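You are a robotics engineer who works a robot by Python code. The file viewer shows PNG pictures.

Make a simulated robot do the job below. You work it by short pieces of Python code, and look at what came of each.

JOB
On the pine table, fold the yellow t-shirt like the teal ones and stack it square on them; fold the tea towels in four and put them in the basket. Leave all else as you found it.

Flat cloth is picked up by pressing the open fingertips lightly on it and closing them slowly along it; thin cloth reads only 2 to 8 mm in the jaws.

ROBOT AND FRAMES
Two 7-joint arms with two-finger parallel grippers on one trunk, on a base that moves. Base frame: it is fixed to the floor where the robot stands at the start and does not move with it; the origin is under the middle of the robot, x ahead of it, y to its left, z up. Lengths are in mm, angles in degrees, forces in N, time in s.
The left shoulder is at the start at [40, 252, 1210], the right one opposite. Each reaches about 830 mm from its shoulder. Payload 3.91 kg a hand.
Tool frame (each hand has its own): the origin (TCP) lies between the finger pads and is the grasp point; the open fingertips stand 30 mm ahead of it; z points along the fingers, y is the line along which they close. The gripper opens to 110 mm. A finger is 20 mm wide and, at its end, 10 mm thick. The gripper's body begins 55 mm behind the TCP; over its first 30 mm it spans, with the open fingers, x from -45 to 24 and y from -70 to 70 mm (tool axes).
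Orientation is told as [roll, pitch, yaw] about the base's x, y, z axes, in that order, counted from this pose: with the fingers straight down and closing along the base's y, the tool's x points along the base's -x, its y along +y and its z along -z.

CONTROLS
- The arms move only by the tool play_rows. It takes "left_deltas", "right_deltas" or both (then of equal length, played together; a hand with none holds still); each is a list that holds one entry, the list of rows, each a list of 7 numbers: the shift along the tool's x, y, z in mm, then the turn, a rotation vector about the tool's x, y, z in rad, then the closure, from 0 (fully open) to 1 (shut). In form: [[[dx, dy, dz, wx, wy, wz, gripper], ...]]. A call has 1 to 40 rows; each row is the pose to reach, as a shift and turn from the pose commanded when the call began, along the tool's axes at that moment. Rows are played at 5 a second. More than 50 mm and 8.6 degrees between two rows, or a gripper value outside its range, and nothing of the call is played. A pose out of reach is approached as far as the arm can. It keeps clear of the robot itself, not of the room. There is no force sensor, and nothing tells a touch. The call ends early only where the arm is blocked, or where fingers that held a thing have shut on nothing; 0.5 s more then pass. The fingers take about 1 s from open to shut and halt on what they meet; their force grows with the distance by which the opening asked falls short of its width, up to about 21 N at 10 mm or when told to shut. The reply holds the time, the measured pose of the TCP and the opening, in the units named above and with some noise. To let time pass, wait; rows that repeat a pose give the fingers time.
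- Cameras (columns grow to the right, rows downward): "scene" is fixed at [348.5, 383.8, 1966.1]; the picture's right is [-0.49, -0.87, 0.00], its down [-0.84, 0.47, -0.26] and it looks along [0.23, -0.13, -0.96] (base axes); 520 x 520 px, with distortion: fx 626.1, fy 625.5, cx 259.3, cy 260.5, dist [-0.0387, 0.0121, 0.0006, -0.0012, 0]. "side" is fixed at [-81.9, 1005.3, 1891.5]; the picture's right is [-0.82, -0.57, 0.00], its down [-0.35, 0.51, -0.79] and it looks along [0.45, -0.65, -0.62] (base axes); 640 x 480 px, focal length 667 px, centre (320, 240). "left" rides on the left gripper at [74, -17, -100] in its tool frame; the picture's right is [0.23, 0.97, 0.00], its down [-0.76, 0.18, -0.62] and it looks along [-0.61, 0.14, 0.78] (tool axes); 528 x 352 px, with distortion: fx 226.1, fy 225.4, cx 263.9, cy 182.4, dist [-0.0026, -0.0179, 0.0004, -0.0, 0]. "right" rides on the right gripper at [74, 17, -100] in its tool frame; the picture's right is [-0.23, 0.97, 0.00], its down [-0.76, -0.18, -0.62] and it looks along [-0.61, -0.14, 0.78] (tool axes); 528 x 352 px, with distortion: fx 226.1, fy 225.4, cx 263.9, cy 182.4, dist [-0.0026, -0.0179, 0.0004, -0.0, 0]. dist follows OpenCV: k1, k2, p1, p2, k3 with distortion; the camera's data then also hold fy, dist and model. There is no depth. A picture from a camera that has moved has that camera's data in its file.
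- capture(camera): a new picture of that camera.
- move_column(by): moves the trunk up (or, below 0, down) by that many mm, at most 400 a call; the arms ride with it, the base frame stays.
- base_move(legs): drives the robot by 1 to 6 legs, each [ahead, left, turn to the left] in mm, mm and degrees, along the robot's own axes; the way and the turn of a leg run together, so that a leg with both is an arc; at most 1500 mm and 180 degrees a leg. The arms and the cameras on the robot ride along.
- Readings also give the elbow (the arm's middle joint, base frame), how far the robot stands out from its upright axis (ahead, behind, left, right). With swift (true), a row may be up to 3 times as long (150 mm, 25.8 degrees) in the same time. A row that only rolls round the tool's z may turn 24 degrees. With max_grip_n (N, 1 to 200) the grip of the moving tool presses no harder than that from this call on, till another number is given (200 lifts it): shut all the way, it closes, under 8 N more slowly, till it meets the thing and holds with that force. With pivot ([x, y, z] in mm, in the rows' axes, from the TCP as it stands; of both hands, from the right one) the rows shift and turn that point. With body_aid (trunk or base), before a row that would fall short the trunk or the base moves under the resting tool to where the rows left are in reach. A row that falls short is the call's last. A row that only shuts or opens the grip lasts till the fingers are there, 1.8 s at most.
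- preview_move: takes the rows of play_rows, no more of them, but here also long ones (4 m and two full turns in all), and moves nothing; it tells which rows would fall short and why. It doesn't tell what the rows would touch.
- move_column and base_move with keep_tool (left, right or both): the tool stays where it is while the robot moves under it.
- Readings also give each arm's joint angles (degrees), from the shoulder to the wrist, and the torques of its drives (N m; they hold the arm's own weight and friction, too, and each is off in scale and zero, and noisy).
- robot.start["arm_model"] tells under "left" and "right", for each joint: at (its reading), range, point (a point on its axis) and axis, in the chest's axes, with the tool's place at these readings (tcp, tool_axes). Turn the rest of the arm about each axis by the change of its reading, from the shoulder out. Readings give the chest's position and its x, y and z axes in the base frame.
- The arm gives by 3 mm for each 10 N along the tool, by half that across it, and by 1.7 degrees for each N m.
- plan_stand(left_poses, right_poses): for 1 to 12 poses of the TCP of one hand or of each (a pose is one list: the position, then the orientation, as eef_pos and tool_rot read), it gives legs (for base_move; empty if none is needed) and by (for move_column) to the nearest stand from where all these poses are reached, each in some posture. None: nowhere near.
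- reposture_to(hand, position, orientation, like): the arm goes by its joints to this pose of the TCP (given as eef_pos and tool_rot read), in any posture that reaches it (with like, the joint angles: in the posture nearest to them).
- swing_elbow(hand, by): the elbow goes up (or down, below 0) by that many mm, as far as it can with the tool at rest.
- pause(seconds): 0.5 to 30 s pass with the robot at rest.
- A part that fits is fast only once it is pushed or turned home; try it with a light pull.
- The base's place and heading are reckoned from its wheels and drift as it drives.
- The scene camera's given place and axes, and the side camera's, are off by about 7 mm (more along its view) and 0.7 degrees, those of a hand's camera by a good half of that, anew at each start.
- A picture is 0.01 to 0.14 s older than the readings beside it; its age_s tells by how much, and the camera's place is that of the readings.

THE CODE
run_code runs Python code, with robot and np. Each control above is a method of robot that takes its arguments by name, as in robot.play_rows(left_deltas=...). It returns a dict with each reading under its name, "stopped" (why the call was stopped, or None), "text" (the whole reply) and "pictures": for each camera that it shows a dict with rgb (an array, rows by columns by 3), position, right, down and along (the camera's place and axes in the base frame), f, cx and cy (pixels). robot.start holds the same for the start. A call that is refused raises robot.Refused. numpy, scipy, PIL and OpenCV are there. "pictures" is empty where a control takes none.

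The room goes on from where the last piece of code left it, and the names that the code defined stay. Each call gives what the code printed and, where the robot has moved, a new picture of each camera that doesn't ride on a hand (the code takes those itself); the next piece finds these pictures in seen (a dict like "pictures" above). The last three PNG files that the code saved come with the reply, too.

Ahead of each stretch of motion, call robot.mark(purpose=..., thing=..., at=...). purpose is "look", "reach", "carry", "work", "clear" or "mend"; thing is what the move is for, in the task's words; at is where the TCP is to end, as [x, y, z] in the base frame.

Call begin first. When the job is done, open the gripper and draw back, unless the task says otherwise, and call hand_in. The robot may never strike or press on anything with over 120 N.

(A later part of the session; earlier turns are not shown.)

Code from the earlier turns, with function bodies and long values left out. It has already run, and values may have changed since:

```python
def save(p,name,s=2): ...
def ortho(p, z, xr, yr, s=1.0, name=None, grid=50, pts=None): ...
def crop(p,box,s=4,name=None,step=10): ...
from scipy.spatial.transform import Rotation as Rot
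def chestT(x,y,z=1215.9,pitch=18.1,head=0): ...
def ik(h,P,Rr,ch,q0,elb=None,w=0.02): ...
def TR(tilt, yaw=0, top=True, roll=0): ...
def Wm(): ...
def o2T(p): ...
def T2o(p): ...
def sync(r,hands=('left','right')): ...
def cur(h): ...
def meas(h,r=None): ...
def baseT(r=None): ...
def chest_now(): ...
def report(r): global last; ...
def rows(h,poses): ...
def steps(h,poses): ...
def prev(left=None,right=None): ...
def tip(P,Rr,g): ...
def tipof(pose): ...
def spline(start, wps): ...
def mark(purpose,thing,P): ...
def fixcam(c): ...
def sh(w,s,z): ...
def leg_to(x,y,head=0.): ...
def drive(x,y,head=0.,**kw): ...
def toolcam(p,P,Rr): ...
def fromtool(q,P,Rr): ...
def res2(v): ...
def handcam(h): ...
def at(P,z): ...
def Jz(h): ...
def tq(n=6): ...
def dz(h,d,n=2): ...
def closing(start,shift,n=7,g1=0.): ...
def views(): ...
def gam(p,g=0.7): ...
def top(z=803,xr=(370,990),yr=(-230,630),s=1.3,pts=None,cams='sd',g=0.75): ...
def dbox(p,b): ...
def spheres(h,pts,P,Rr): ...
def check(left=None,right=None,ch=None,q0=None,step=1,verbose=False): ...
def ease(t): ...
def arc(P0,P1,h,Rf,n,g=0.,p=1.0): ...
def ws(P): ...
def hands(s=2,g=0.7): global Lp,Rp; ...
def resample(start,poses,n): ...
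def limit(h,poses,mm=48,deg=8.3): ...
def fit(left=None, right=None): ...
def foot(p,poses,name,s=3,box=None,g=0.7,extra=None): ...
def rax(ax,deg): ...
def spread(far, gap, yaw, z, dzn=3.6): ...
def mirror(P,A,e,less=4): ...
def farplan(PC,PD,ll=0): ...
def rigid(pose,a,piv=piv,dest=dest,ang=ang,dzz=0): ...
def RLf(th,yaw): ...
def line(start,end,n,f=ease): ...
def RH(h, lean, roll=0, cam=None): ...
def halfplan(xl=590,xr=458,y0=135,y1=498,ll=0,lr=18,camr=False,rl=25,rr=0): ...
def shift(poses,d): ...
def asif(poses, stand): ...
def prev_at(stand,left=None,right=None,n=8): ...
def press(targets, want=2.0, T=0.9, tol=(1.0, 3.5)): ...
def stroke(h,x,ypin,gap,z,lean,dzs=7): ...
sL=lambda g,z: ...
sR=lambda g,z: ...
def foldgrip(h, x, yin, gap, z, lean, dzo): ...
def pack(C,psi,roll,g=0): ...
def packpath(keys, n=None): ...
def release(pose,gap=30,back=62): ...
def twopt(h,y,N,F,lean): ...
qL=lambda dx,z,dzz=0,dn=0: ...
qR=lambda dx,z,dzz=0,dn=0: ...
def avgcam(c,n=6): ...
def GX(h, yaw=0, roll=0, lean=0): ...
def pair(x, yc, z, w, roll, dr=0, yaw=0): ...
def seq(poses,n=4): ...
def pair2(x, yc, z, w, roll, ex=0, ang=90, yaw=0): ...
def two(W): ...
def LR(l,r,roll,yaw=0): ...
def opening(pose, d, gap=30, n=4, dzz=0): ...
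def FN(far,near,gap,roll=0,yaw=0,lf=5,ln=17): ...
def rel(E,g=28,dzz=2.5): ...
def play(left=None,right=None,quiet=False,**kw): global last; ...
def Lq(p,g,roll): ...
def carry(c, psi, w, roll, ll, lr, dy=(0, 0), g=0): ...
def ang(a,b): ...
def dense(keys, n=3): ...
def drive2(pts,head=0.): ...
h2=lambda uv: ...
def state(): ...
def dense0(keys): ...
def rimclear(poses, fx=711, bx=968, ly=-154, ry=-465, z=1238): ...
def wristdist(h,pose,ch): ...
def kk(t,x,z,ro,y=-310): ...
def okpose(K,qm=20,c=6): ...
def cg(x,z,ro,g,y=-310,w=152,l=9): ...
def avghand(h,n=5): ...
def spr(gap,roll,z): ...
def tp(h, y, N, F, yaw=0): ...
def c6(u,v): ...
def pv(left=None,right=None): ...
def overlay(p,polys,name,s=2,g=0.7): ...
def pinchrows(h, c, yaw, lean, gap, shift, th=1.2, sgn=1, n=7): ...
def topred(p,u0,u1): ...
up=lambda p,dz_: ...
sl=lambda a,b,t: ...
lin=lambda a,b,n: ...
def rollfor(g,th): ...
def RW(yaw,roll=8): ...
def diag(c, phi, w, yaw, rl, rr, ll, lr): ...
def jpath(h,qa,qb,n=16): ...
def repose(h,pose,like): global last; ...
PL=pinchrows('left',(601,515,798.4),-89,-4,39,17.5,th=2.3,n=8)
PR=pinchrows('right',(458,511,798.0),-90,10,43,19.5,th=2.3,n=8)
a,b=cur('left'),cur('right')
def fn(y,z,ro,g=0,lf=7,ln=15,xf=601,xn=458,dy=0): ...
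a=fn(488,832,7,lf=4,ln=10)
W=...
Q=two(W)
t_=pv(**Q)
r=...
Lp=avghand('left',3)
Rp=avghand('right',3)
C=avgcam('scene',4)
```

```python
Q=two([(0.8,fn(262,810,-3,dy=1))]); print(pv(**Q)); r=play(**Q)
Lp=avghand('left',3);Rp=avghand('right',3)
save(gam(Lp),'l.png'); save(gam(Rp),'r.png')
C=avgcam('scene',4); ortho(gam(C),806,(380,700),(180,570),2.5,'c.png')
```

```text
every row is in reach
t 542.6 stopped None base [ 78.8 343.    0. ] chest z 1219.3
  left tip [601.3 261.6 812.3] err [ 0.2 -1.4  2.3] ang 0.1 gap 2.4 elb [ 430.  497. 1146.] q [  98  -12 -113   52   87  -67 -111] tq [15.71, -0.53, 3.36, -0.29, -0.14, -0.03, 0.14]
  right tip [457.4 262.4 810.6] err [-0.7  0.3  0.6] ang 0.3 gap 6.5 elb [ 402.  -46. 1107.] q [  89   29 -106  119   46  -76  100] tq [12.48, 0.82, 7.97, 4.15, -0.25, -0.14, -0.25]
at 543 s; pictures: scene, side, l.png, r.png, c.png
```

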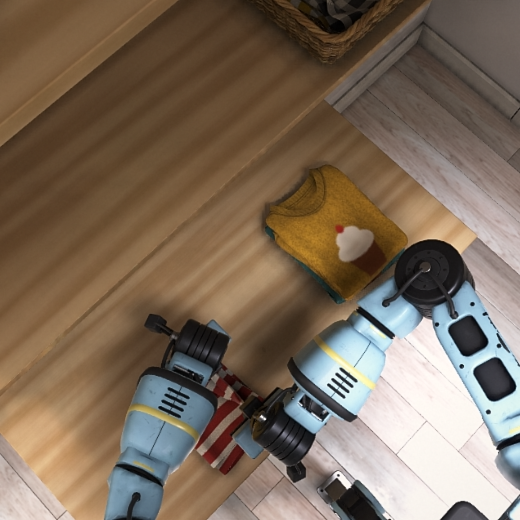

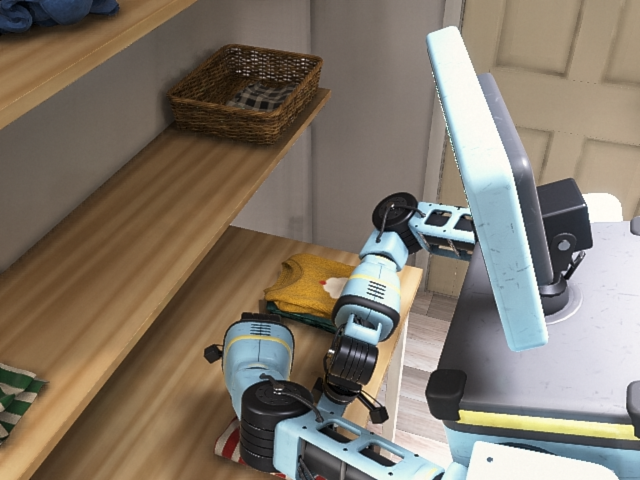

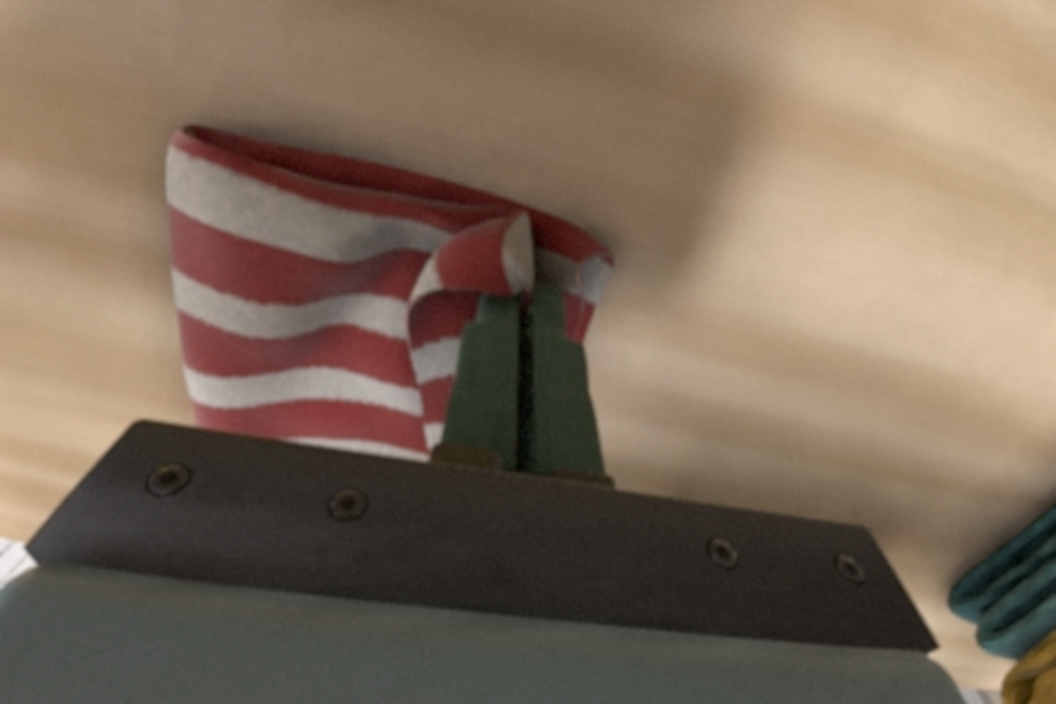

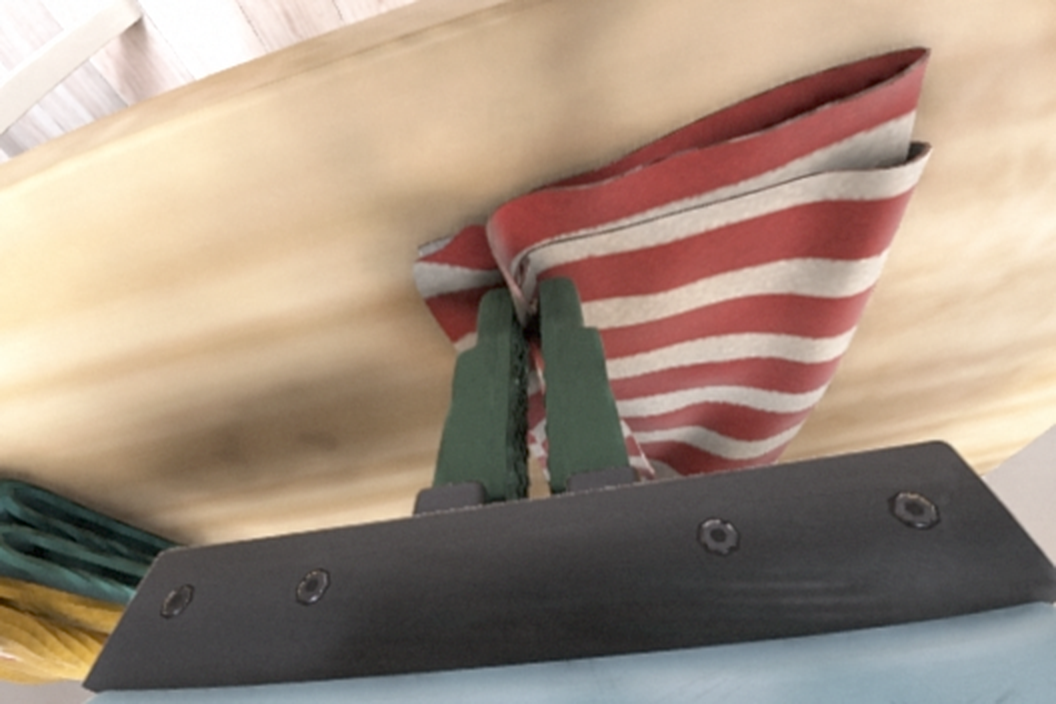

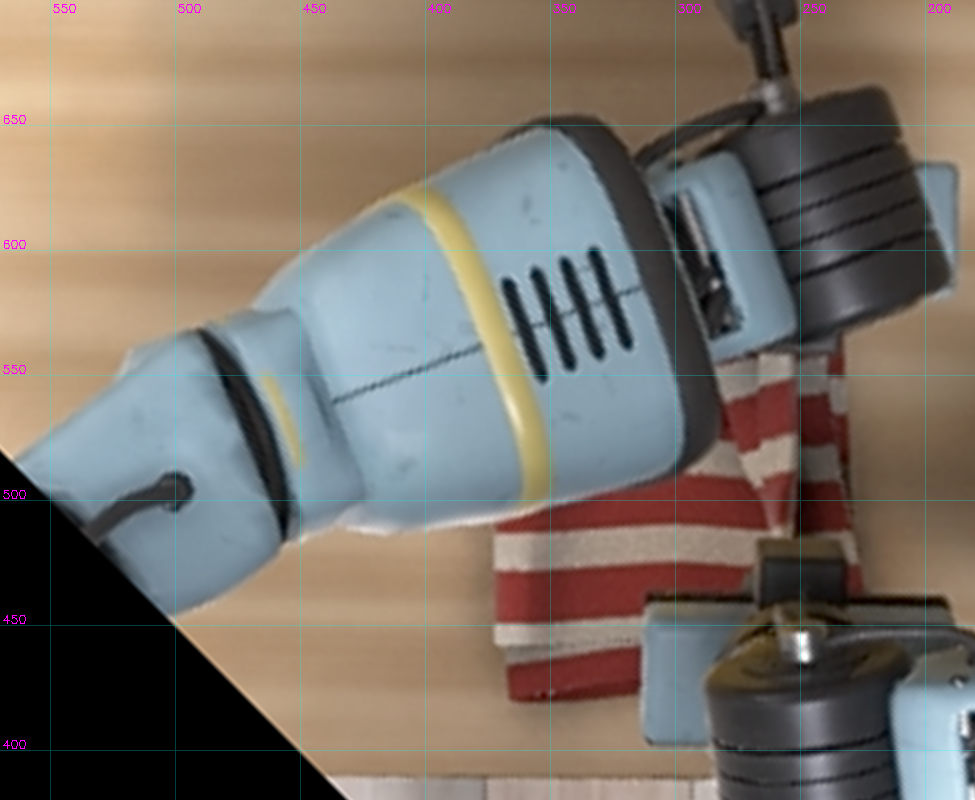

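```python
def fn2(yl,yr,zl,zr,ro,g,xf=601,xn=458): return FN((xf,yl,zl),(xn,yr,zr),g,ro,0,7,15)
# +y finger face = y+gap/2
W=[(0.6,fn2(264-12,265.3-12,812,811,-1,24)),(1.0,fn2(227-12,223-12,811,809,5,24)),(0.8,fn2(218,212,862,860,5,24))]
Q=two(W); o=check(**Q); t_=pv(**Q); print(t_)
if 'every row' in t_:
    mark('clear','red tea towel',Q['right'][-1][0]); r=play(**Q)
Lp=avghand('left',3);Rp=avghand('right',3)
save(gam(Lp),'l.png'); save(gam(Rp),'r.png')
C=avgcam('scene',4); ortho(gam(C),806,(380,700),(180,570),2.5,'c.png')
```

```text
left ikerr 0.0 {'shelf': (80, 'wrist', 11), 'upper': (416, 'fore', 11), 'wall': (288, 'cam', 0), 'table': (82, 'body', 7), 'basket': (355, 'body', 11)} qmin [  95.  -15. -113.   47.   87.  -67. -114.] qmax [ 101.  -12. -108.   55.   90.  -62. -111.]
right ikerr 0.0 {'shelf': (237, 'fore', 1), 'upper': (452, 'fore', 11), 'wall': (506, 'body', 0), 'table': (80, 'body', 7), 'basket': (249, 'fore', 11)} qmin [  89.   29. -109.  119.   47.  -85.   97.] qmax [  96.   33. -106.  125.   54.  -76.   99.]
arm-arm (38, 'fore', 'wrist', 3)
every row is in reach
t 545.6 stopped None base [ 78.8 343.    0. ] chest z 1219.9
  left tip [601.  217.5 861.9] err [-0.1 -0.6 -0.1] ang 0.3 gap 23.5 elb [ 433.  496. 1169.] q [ 101  -12 -108   55   90  -66 -110] tq [18.11, -1.59, 5.53, -0.84, -0.04, 0.06, 0.06]
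  right tip [457.8 211.7 860.3] err [-0.3 -0.4  0.3] ang 0.3 gap 23.5 elb [ 400.  -71. 1145.] q [  95   34 -106  126   54  -85   97] tq [13.03, 0.06, 8.37, 3.07, -0.15, -0.31, -0.27]
at 546 s; pictures: scene, side, l.png, r.png, c.png
```

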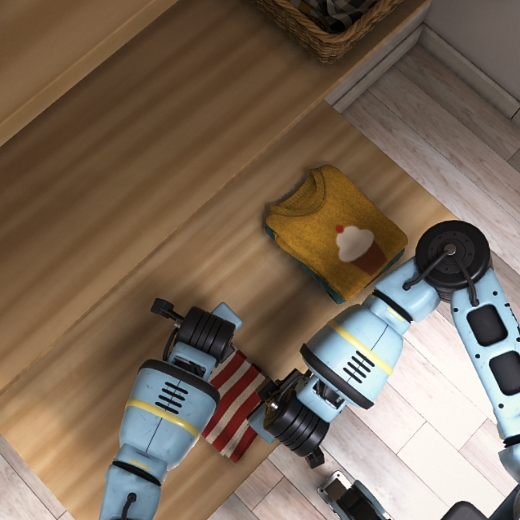

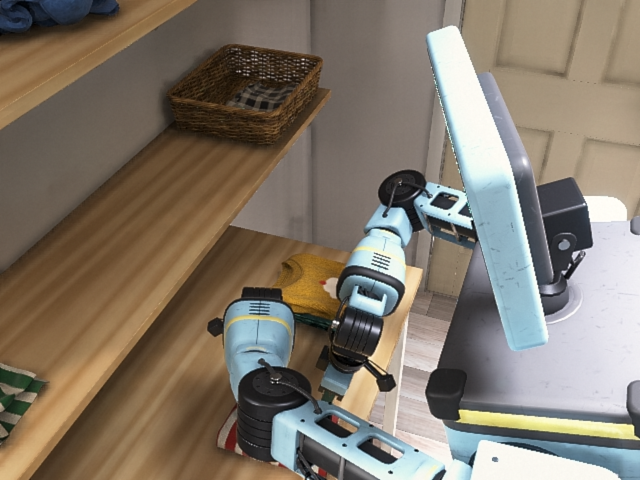

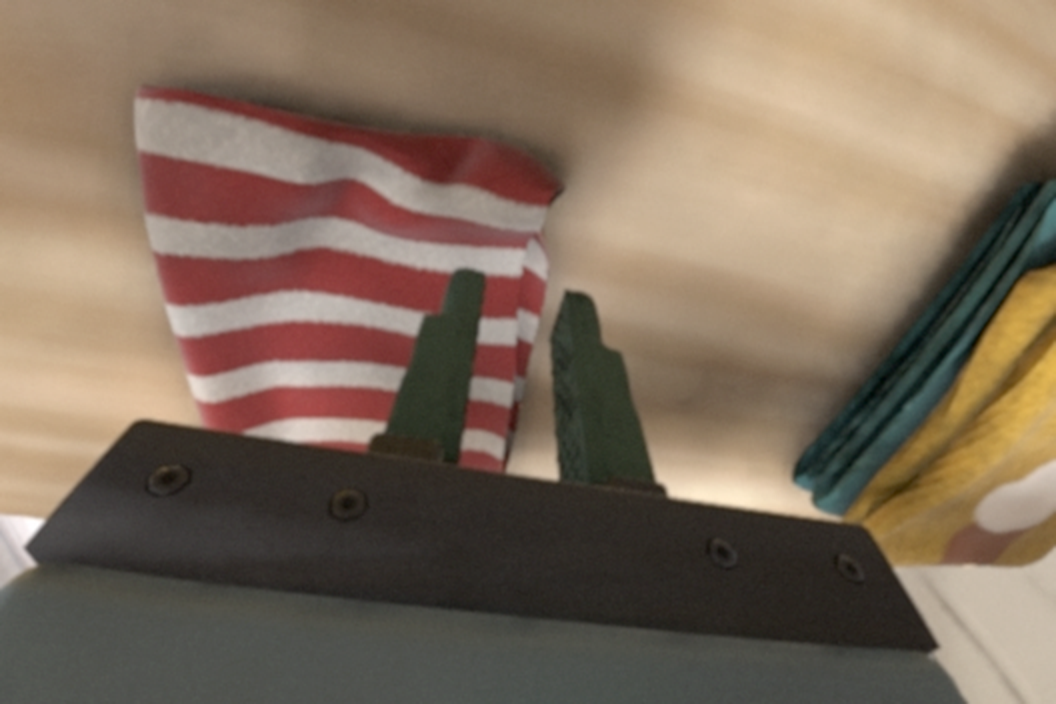

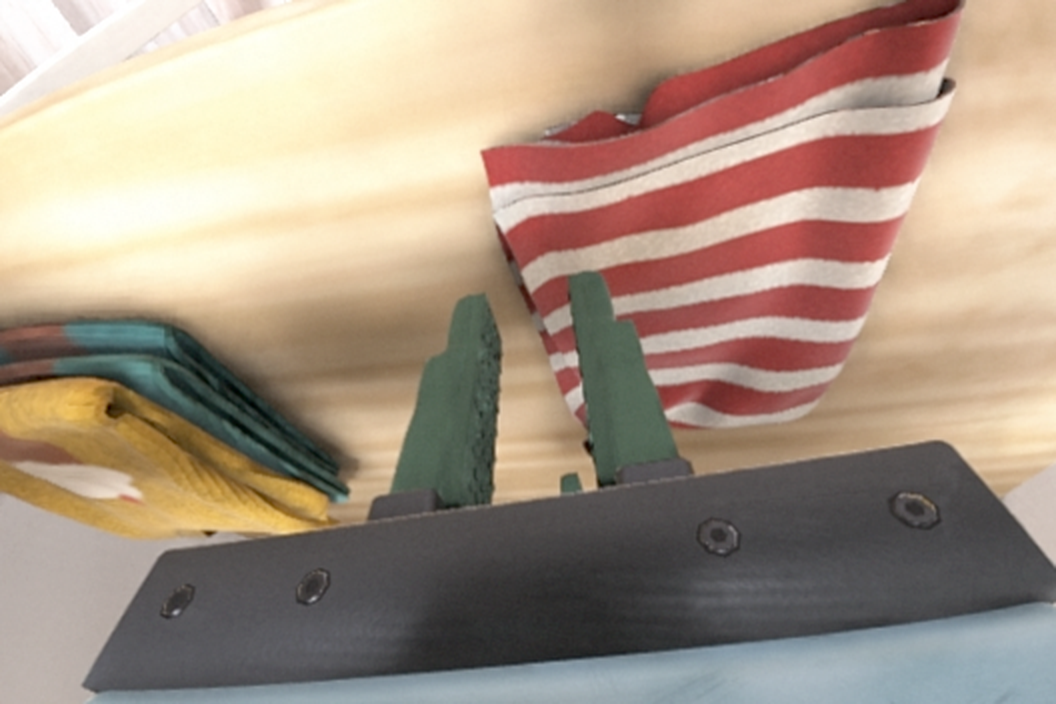

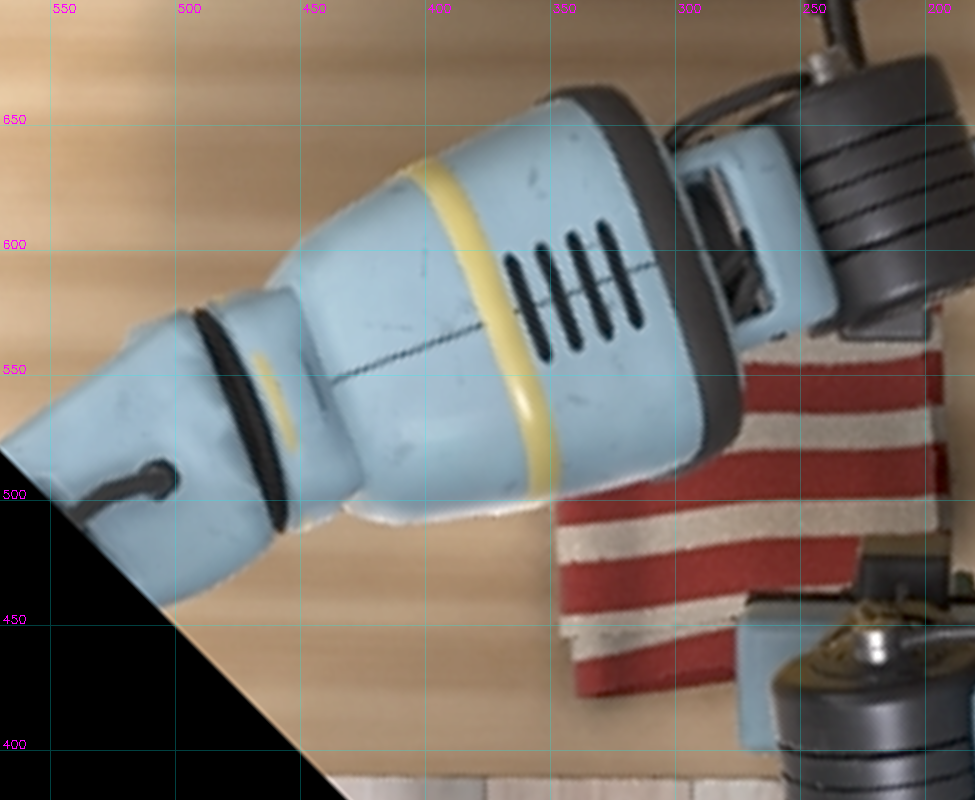

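```python
ortho(gam(Lp),806,(400,680),(160,400),3.2,'a.png',grid=20); ortho(gam(Rp),806,(400,680),(160,400),3.2,'b.png',grid=20)
crop(gam(Rp),(220,0,500,140),4,'c.png')
```

```text
at 546 s; pictures: a.png, b.png, c.png
```

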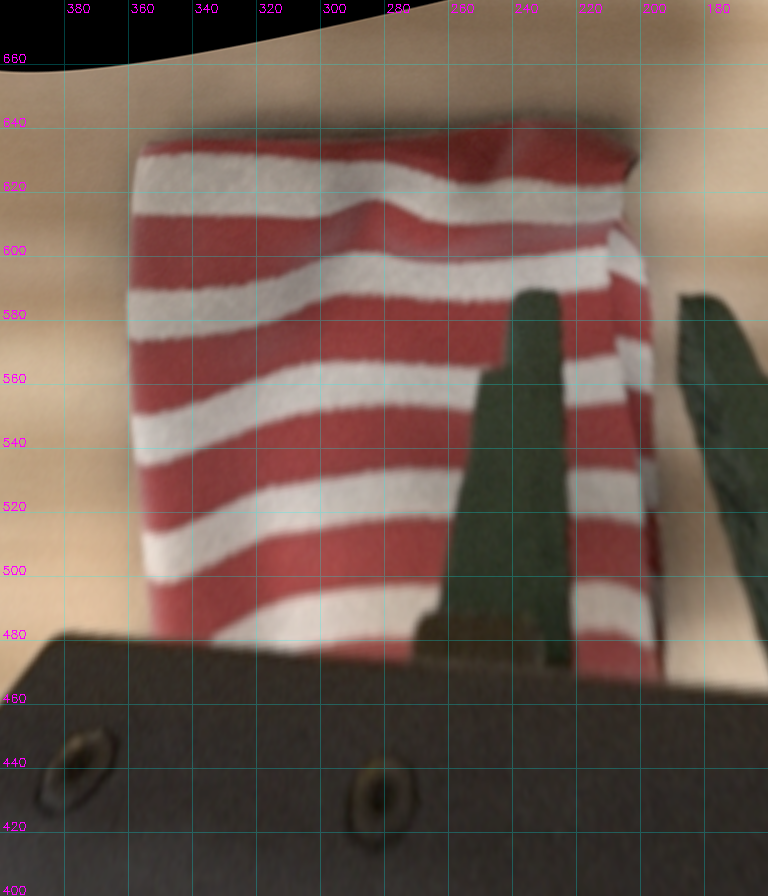

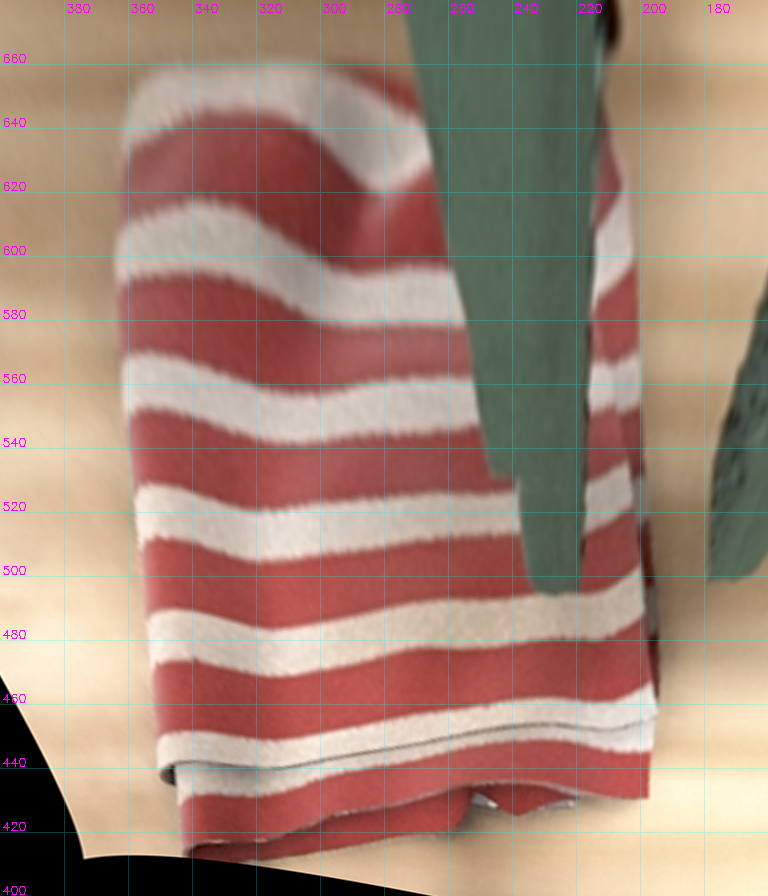

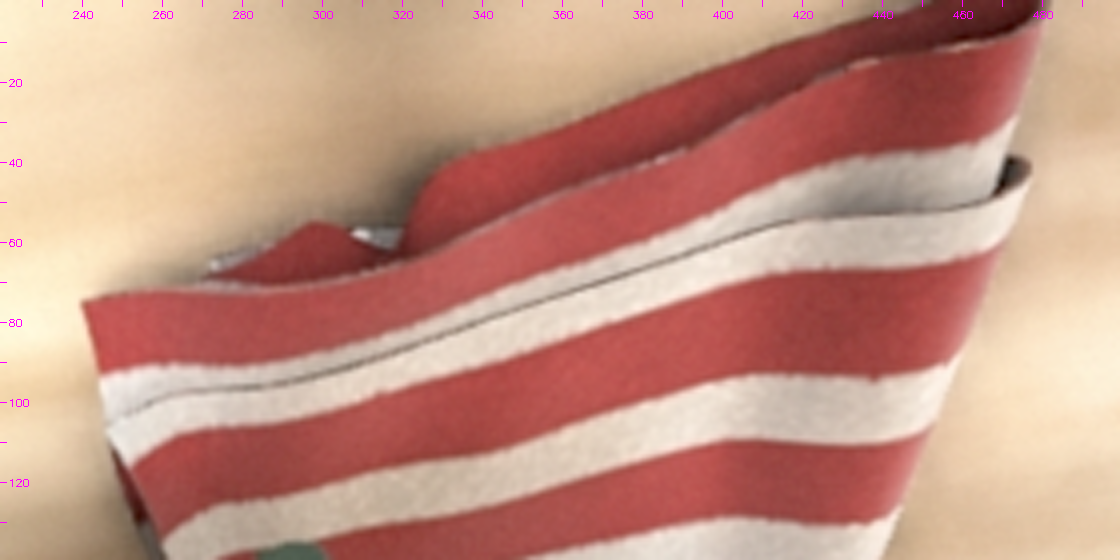

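```python
def cgrip(yl,yr,zl,zr,g,xf=604,xn=462,ro=4): return FN((xf,yl,zl),(xn,yr,zr),g,ro,0,4,10)
G0=cgrip(357+5-25,349+5-25,799.5,799.3,50)
Q=two([(1.4,(up(G0[0],45),up(G0[1],45)))]); o=check(**Q); t_=pv(**Q); print(t_)
if 'every row' in t_:
    mark('reach','folded red tea towel',G0[1][0]); r=play(**Q)
Lp=avghand('left',3);Rp=avghand('right',3)
ortho(gam(Lp),807,(550,680),(270,400),5,'a.png',grid=10); ortho(gam(Rp),807,(400,530),(270,400),5,'b.png',grid=10); save(gam(Rp),'r.png')
```

```text
left ikerr 0.0 {'shelf': (74, 'wrist', 6), 'upper': (402, 'fore', 5), 'wall': (278, 'cam', 6), 'table': (117, 'body', 6), 'basket': (360, 'body', 0)} qmin [ 101.  -11. -110.   56.   89.  -65. -112.] qmax [ 102.    7. -108.   73.   89.  -63. -110.]
right ikerr 0.0 {'shelf': (206, 'fore', 6), 'upper': (452, 'fore', 1), 'wall': (489, 'fore', 6), 'table': (118, 'body', 6), 'basket': (246, 'fore', 1)} qmin [  92.   13. -105.  108.   55.  -86.   97.] qmax [  95.   32. -101.  125.   61.  -85.   98.]
arm-arm (37, 'fore', 'wrist', 6)
every row is in reach
t 547.7 stopped None base [ 78.9 343.    0. ] chest z 1218.9
  left tip [603.8 336.8 844.3] err [-0.3 -0.2 -0.3] ang 0.3 gap 48.3 elb [ 449.  603. 1178.] q [ 104    6 -112   73   90  -62 -112] tq [19.36, -0.81, 6.54, -0.71, -0.02, 0.05, 0.08]
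  right tip [461.5 329.1 845.1] err [-0.7  0.2  0.7] ang 0.3 gap 48.3 elb [ 434.   42. 1122.] q [  93   13 -102  108   62  -86   99] tq [13.77, -1.12, 9.08, 2.89, -0.22, -0.22, -0.27]
at 548 s; pictures: scene, side, a.png, b.png, r.png
```

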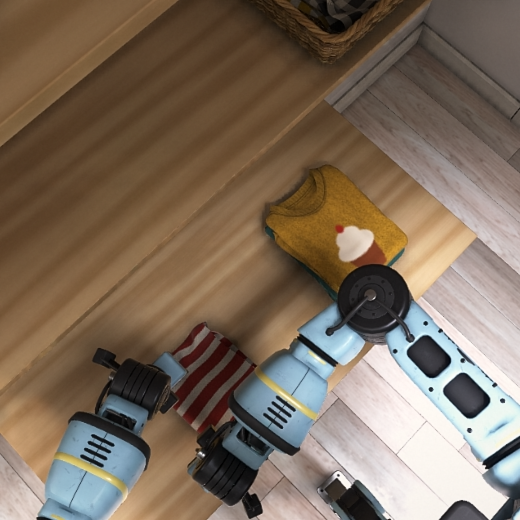

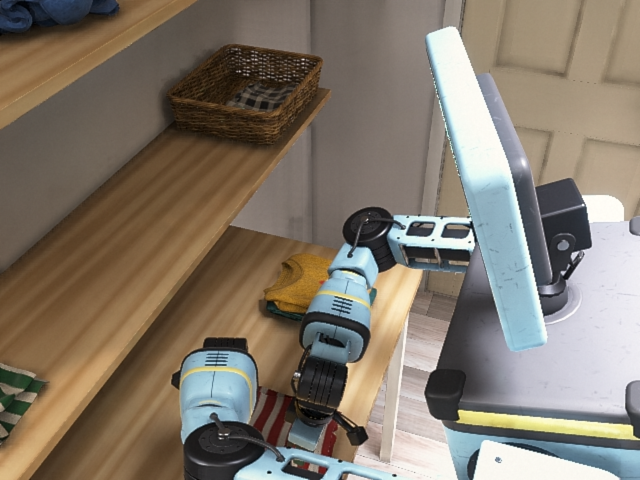

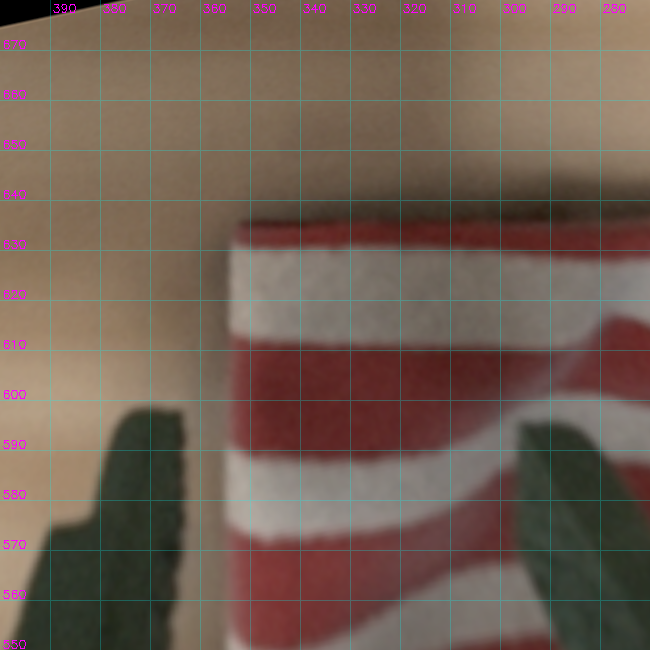

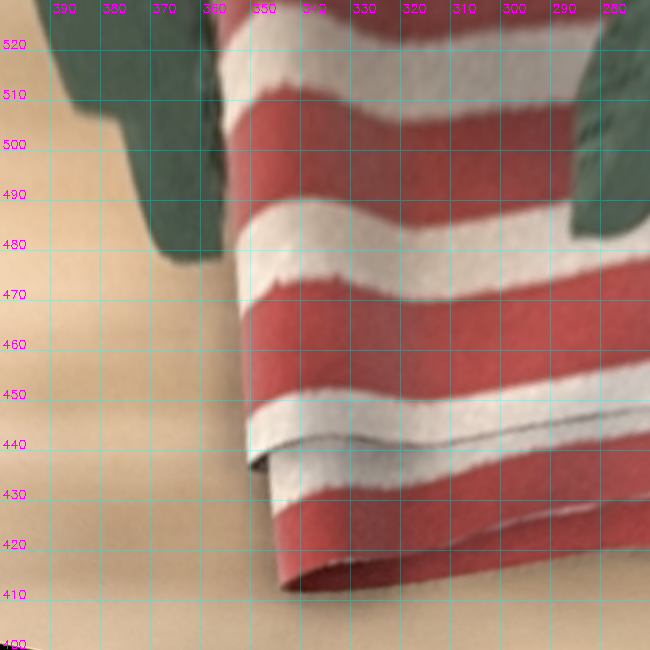

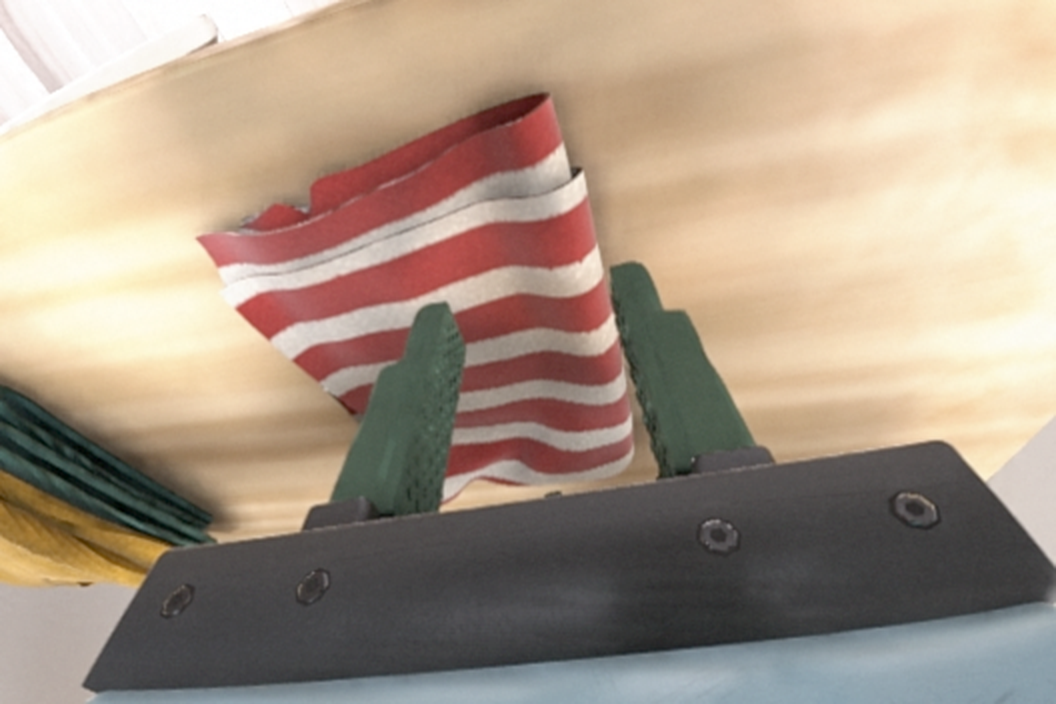

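```python
G0=cgrip(354+6.5-25,352+6.5-26,799.8,799.3,(50,52),xf=604,xn=461)
Q=two([(0.4,(up(G0[0],18),up(G0[1],18))),(0.6,G0)]); r=play(**Q)
Lp=avghand('left',3);Rp=avghand('right',3)
crop(gam(Lp),(170,60,370,230),5,'a.png'); crop(gam(Rp),(160,60,360,230),5,'b.png')
```

```text
t 549.0 stopped None base [ 78.8 343.1   0. ] chest z 1219.3
  left tip [603.8 335.1 801.8] err [-0.3 -0.5  1.9] ang 0.4 gap 48.6 elb [ 445.  591. 1149.] q [  98    4 -112   68   87  -60 -113] tq [16.09, -1.65, 4.78, -0.04, 0.01, 0.29, 0.05]
  right tip [460.3 332.8 801.7] err [-0.9  0.3  2.3] ang 0.4 gap 51.3 elb [ 427.   50. 1097.] q [  88   12 -105  103   57  -82   98] tq [12.32, -1.66, 7.89, 3.09, -0.01, 0.04, -0.3]
at 549 s; pictures: scene, side, a.png, b.png
```

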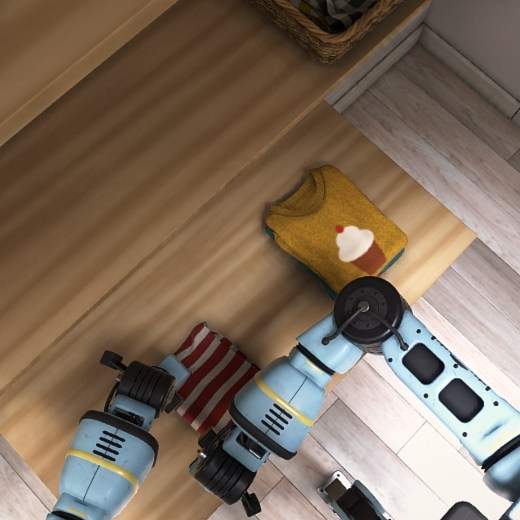

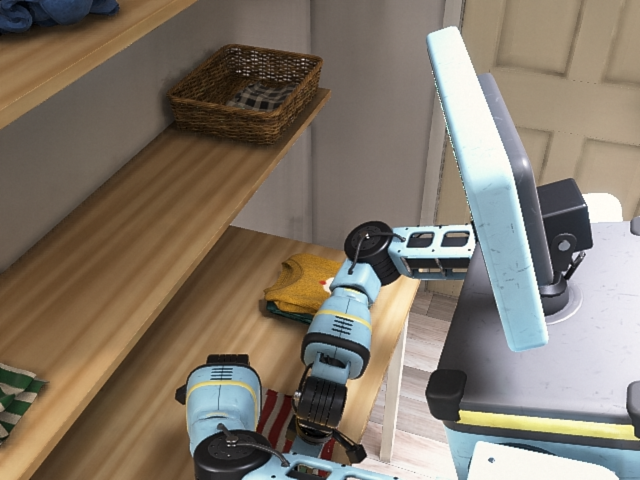

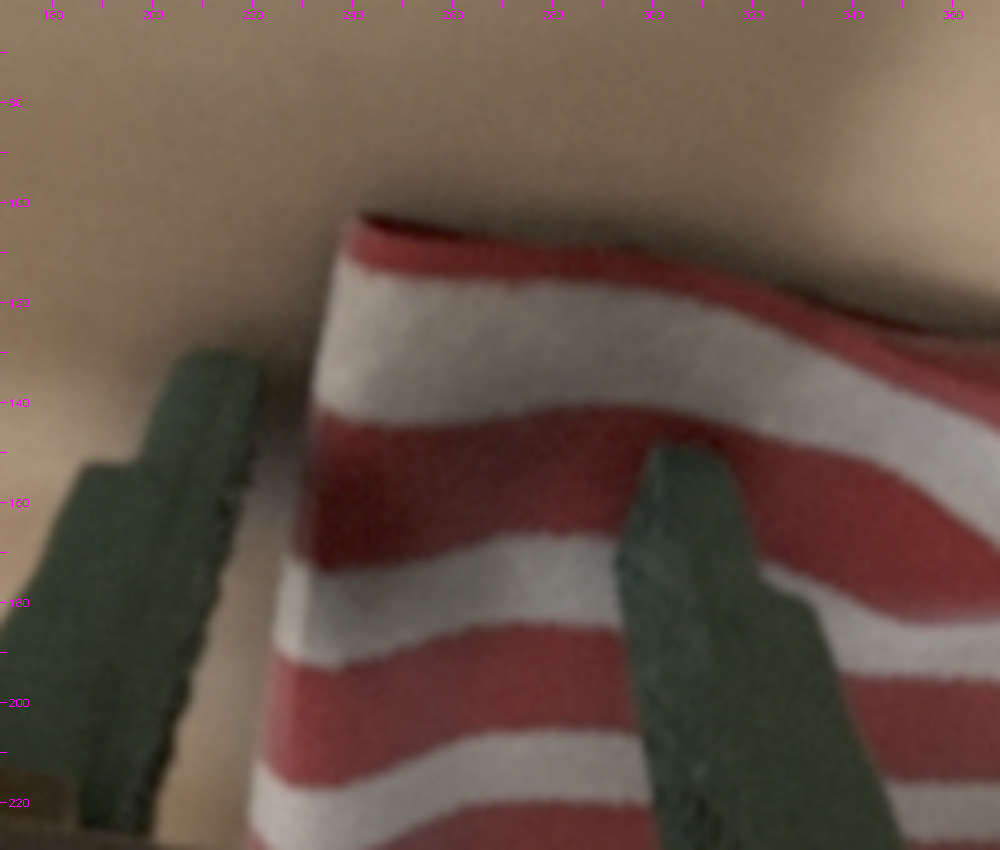

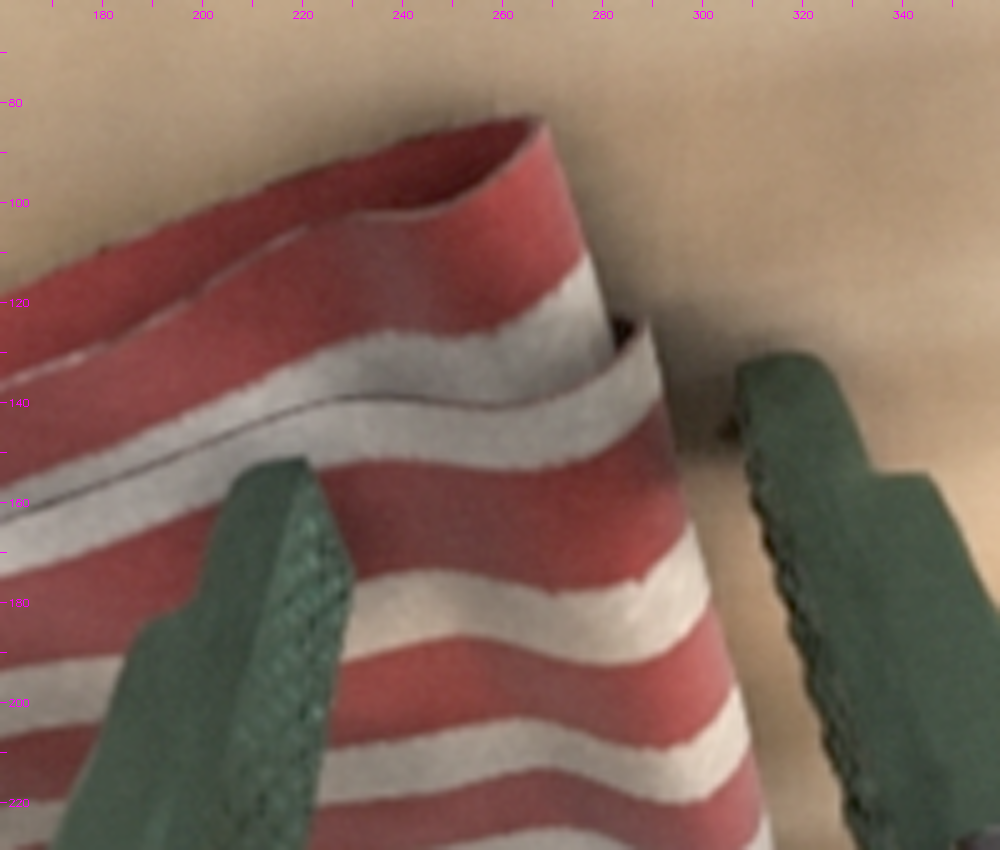

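```python
cL=closing(cur('left'),(0,-20,0),n=8); cR=closing(cur('right'),(0,-21,0),n=8)
r=play(left=cL+[cL[-1]],right=cR+[cR[-1]])
if r['right_finger_gap']>=4 and r['left_finger_gap']>=3:
    mark('carry','folded red tea towel',(760,-310,1230))
    a,b=cur('left'),cur('right')
    Q=two([(0.8,(tip(tipof(a)+[0,-4,28],a[1],0),tip(tipof(b)+[0,-4,28],b[1],0)))]); r=play(**Q)
Lp=avghand('left',3);Rp=avghand('right',3)
crop(gam(Lp),(170,60,370,230),5,'a.png'); crop(gam(Rp),(160,60,360,230),5,'b.png')
```

```text
t 551.2 stopped None base [ 78.8 343.    0. ] chest z 1219.8
  left tip [603.  315.6 802.5] err [-0.9  0.1  2.7] ang 0.3 gap 10.9 elb [ 444.  572. 1148.] q [  98    1 -113   64   89  -60 -114] tq [16.18, -1.56, 4.45, -0.48, -0.24, 0.52, 0.12]
  right tip [461.3 313.8 802.3] err [0.1 2.2 2.9] ang 0.4 gap 13.3 elb [ 426.   31. 1102.] q [  89   15 -106  106   57  -81   97] tq [11.31, 0.5, 5.95, 3.0, 0.43, -0.46, -0.28]
t 552.7 stopped None base [ 78.9 343.    0. ] chest z 1219.6
  left tip [604.3 310.7 827.3] err [ 0.3 -0.7 -0.6] ang 0.3 gap 4.8 elb [ 447.  575. 1162.] q [ 100    2 -111   67   90  -62 -113] tq [18.76, -0.74, 6.09, -0.65, -0.17, 0.19, 0.09]
  right tip [460.7 307.8 828. ] err [-0.3  0.2  0.7] ang 0.1 gap 12.2 elb [ 428.   22. 1115.] q [  91   17 -103  109   59  -84   98] tq [14.01, -0.93, 8.55, 3.2, -0.03, -0.22, -0.29]
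at 553 s; pictures: scene, side, a.png, b.png
```

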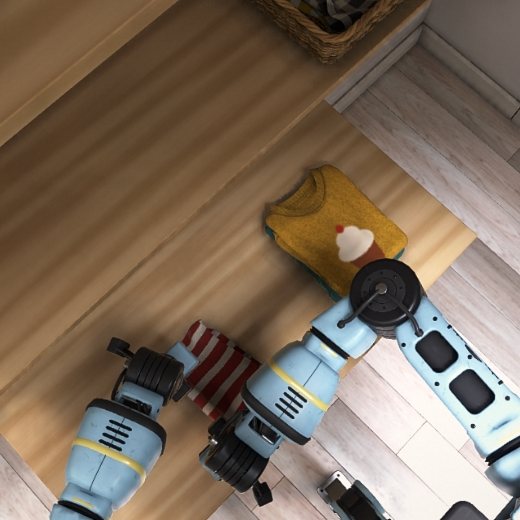

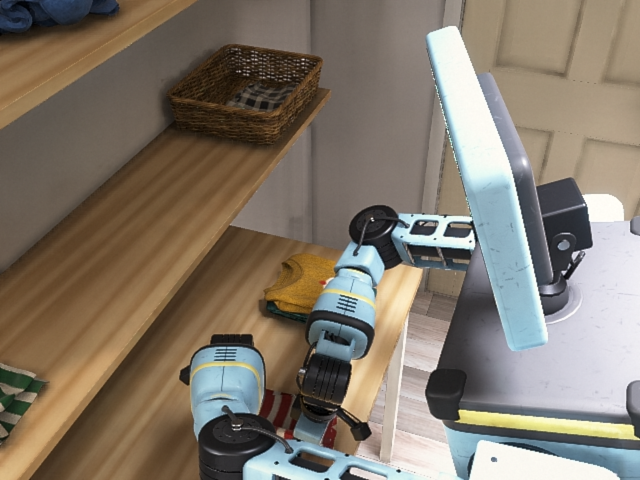

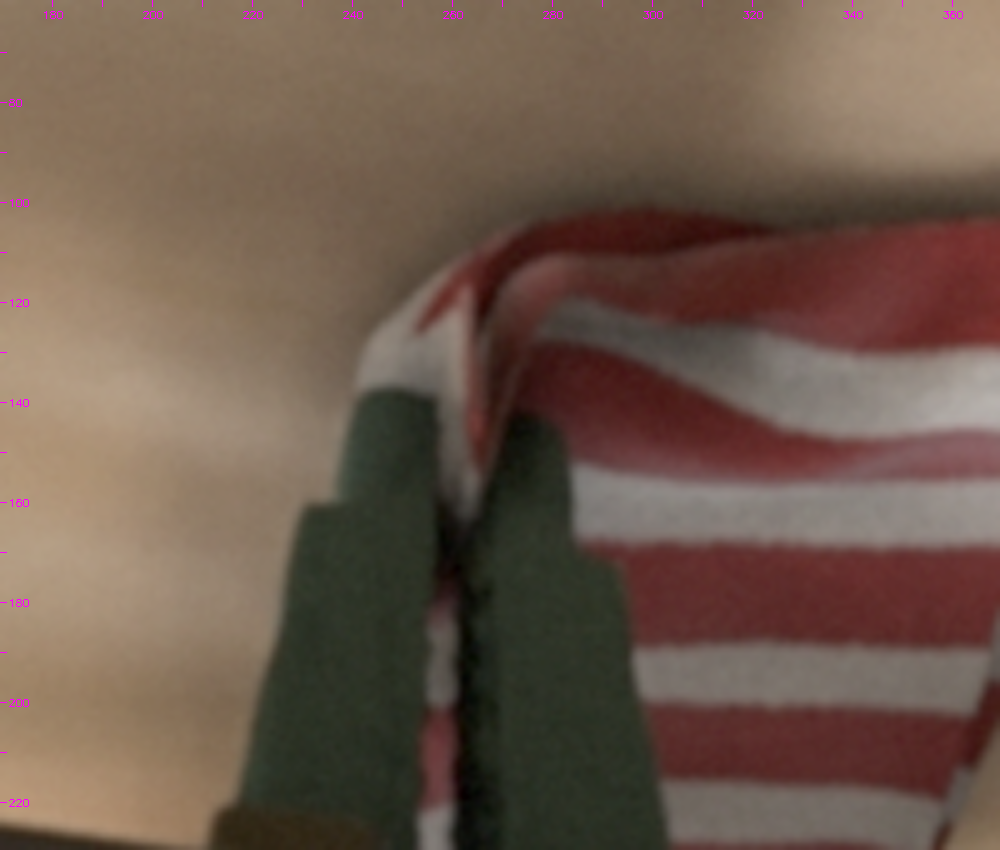

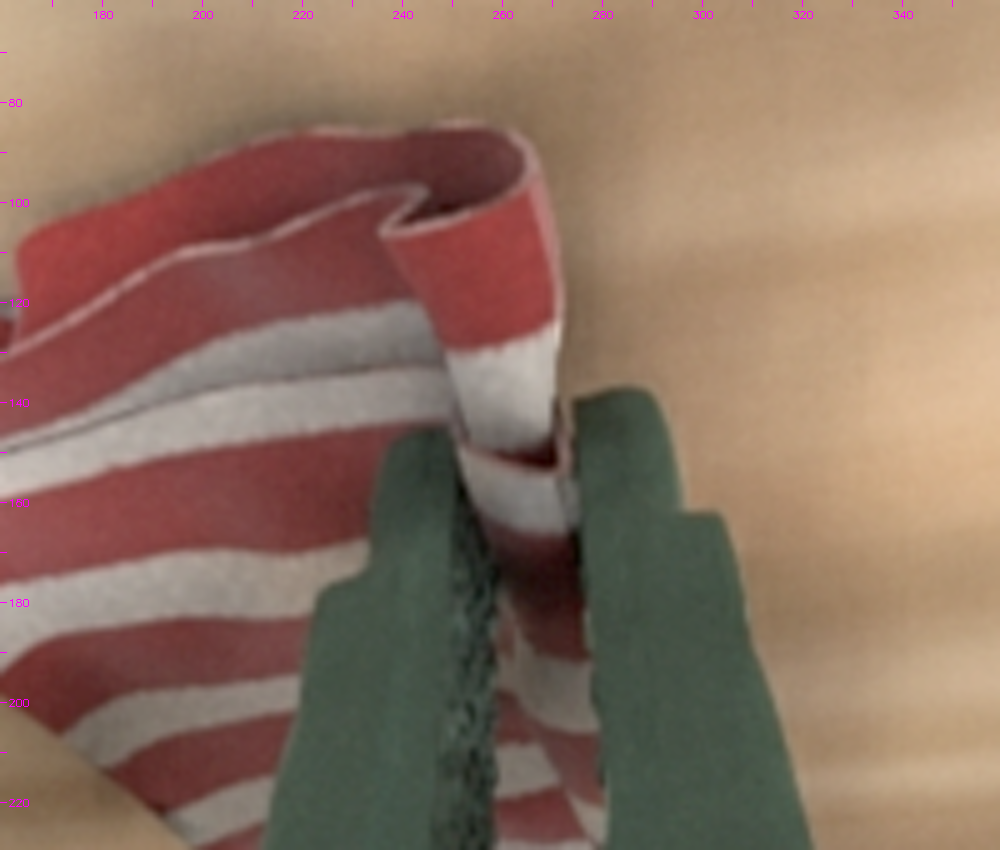

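```python
c0,psi0,w0=state(); print(c0,psi0,w0)
keys=[(0,(c0,psi0,w0,4,-4,10,-psi0,-psi0)),(1.0,((505,300,940),16,w0,5,-1,10,0,0)),(1.4,((478,315,1140),58,w0,10,5,9,0,0)),(1.4,((496,343,1335),90,w0,18,9,9,0,0))]
Q=dense(keys); o=check(**Q); t_=pv(**Q); print(t_,len(Q['left']))
if 'every row' in t_: r=play(**Q)
Lp=avghand('left',3);Rp=avghand('right',3); S=avgcam('side',3)
crop(gam(Lp),(170,30,370,230),4,'a.png'); crop(gam(Rp),(160,30,360,230),4,'b.png'); save(gam(S),'s.png')
```

```text
[532.5  309.5  827.55] 1.6022613462709754 143.05593311708537
left ikerr 0.0 {'shelf': (45, 'cam', 5), 'upper': (184, 'body', 18), 'wall': (280, 'cam', 0), 'table': (108, 'body', 0), 'basket': (421, 'body', 4)} qmin [ 101.    2. -111.   68.   90.  -91. -111.] qmax [155.  28. -91. 104. 120. -63. -20.]
right ikerr 0.0 {'shelf': (208, 'fore', 3), 'upper': (184, 'body', 18), 'wall': (441, 'body', 18), 'table': (109, 'body', 0), 'basket': (237, 'fore', 6)} qmin [  92.   17. -103.   95.   60. -109.  -12.] qmax [135.  31. -64. 131. 105. -84.  97.]
arm-arm (38, 'fore', 'wrist', 0)
every row is in reach 19
t 557.0 stopped None base [ 78.8 343.    0. ] chest z 1220.1
  left tip [ 495.8  413.9 1334.8] err [-0.2 -0.6 -0.2] ang 0.1 gap 4.4 elb [ 330.  722. 1438.] q [154  28 -90  95 120 -92 -19] tq [12.88, 0.49, 4.58, -4.8, -0.52, -0.38, 0.18]
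  right tip [ 494.4  271.5 1335.8] err [-1.6 -0.1  0.8] ang 0.4 gap 4.4 elb [ 365.  -32. 1401.] q [ 143   26  -75   96  112 -101  -15] tq [12.93, 1.95, 7.33, -2.77, -0.49, -0.53, -0.27]
at 558 s; pictures: scene, side, a.png, b.png, s.png
```

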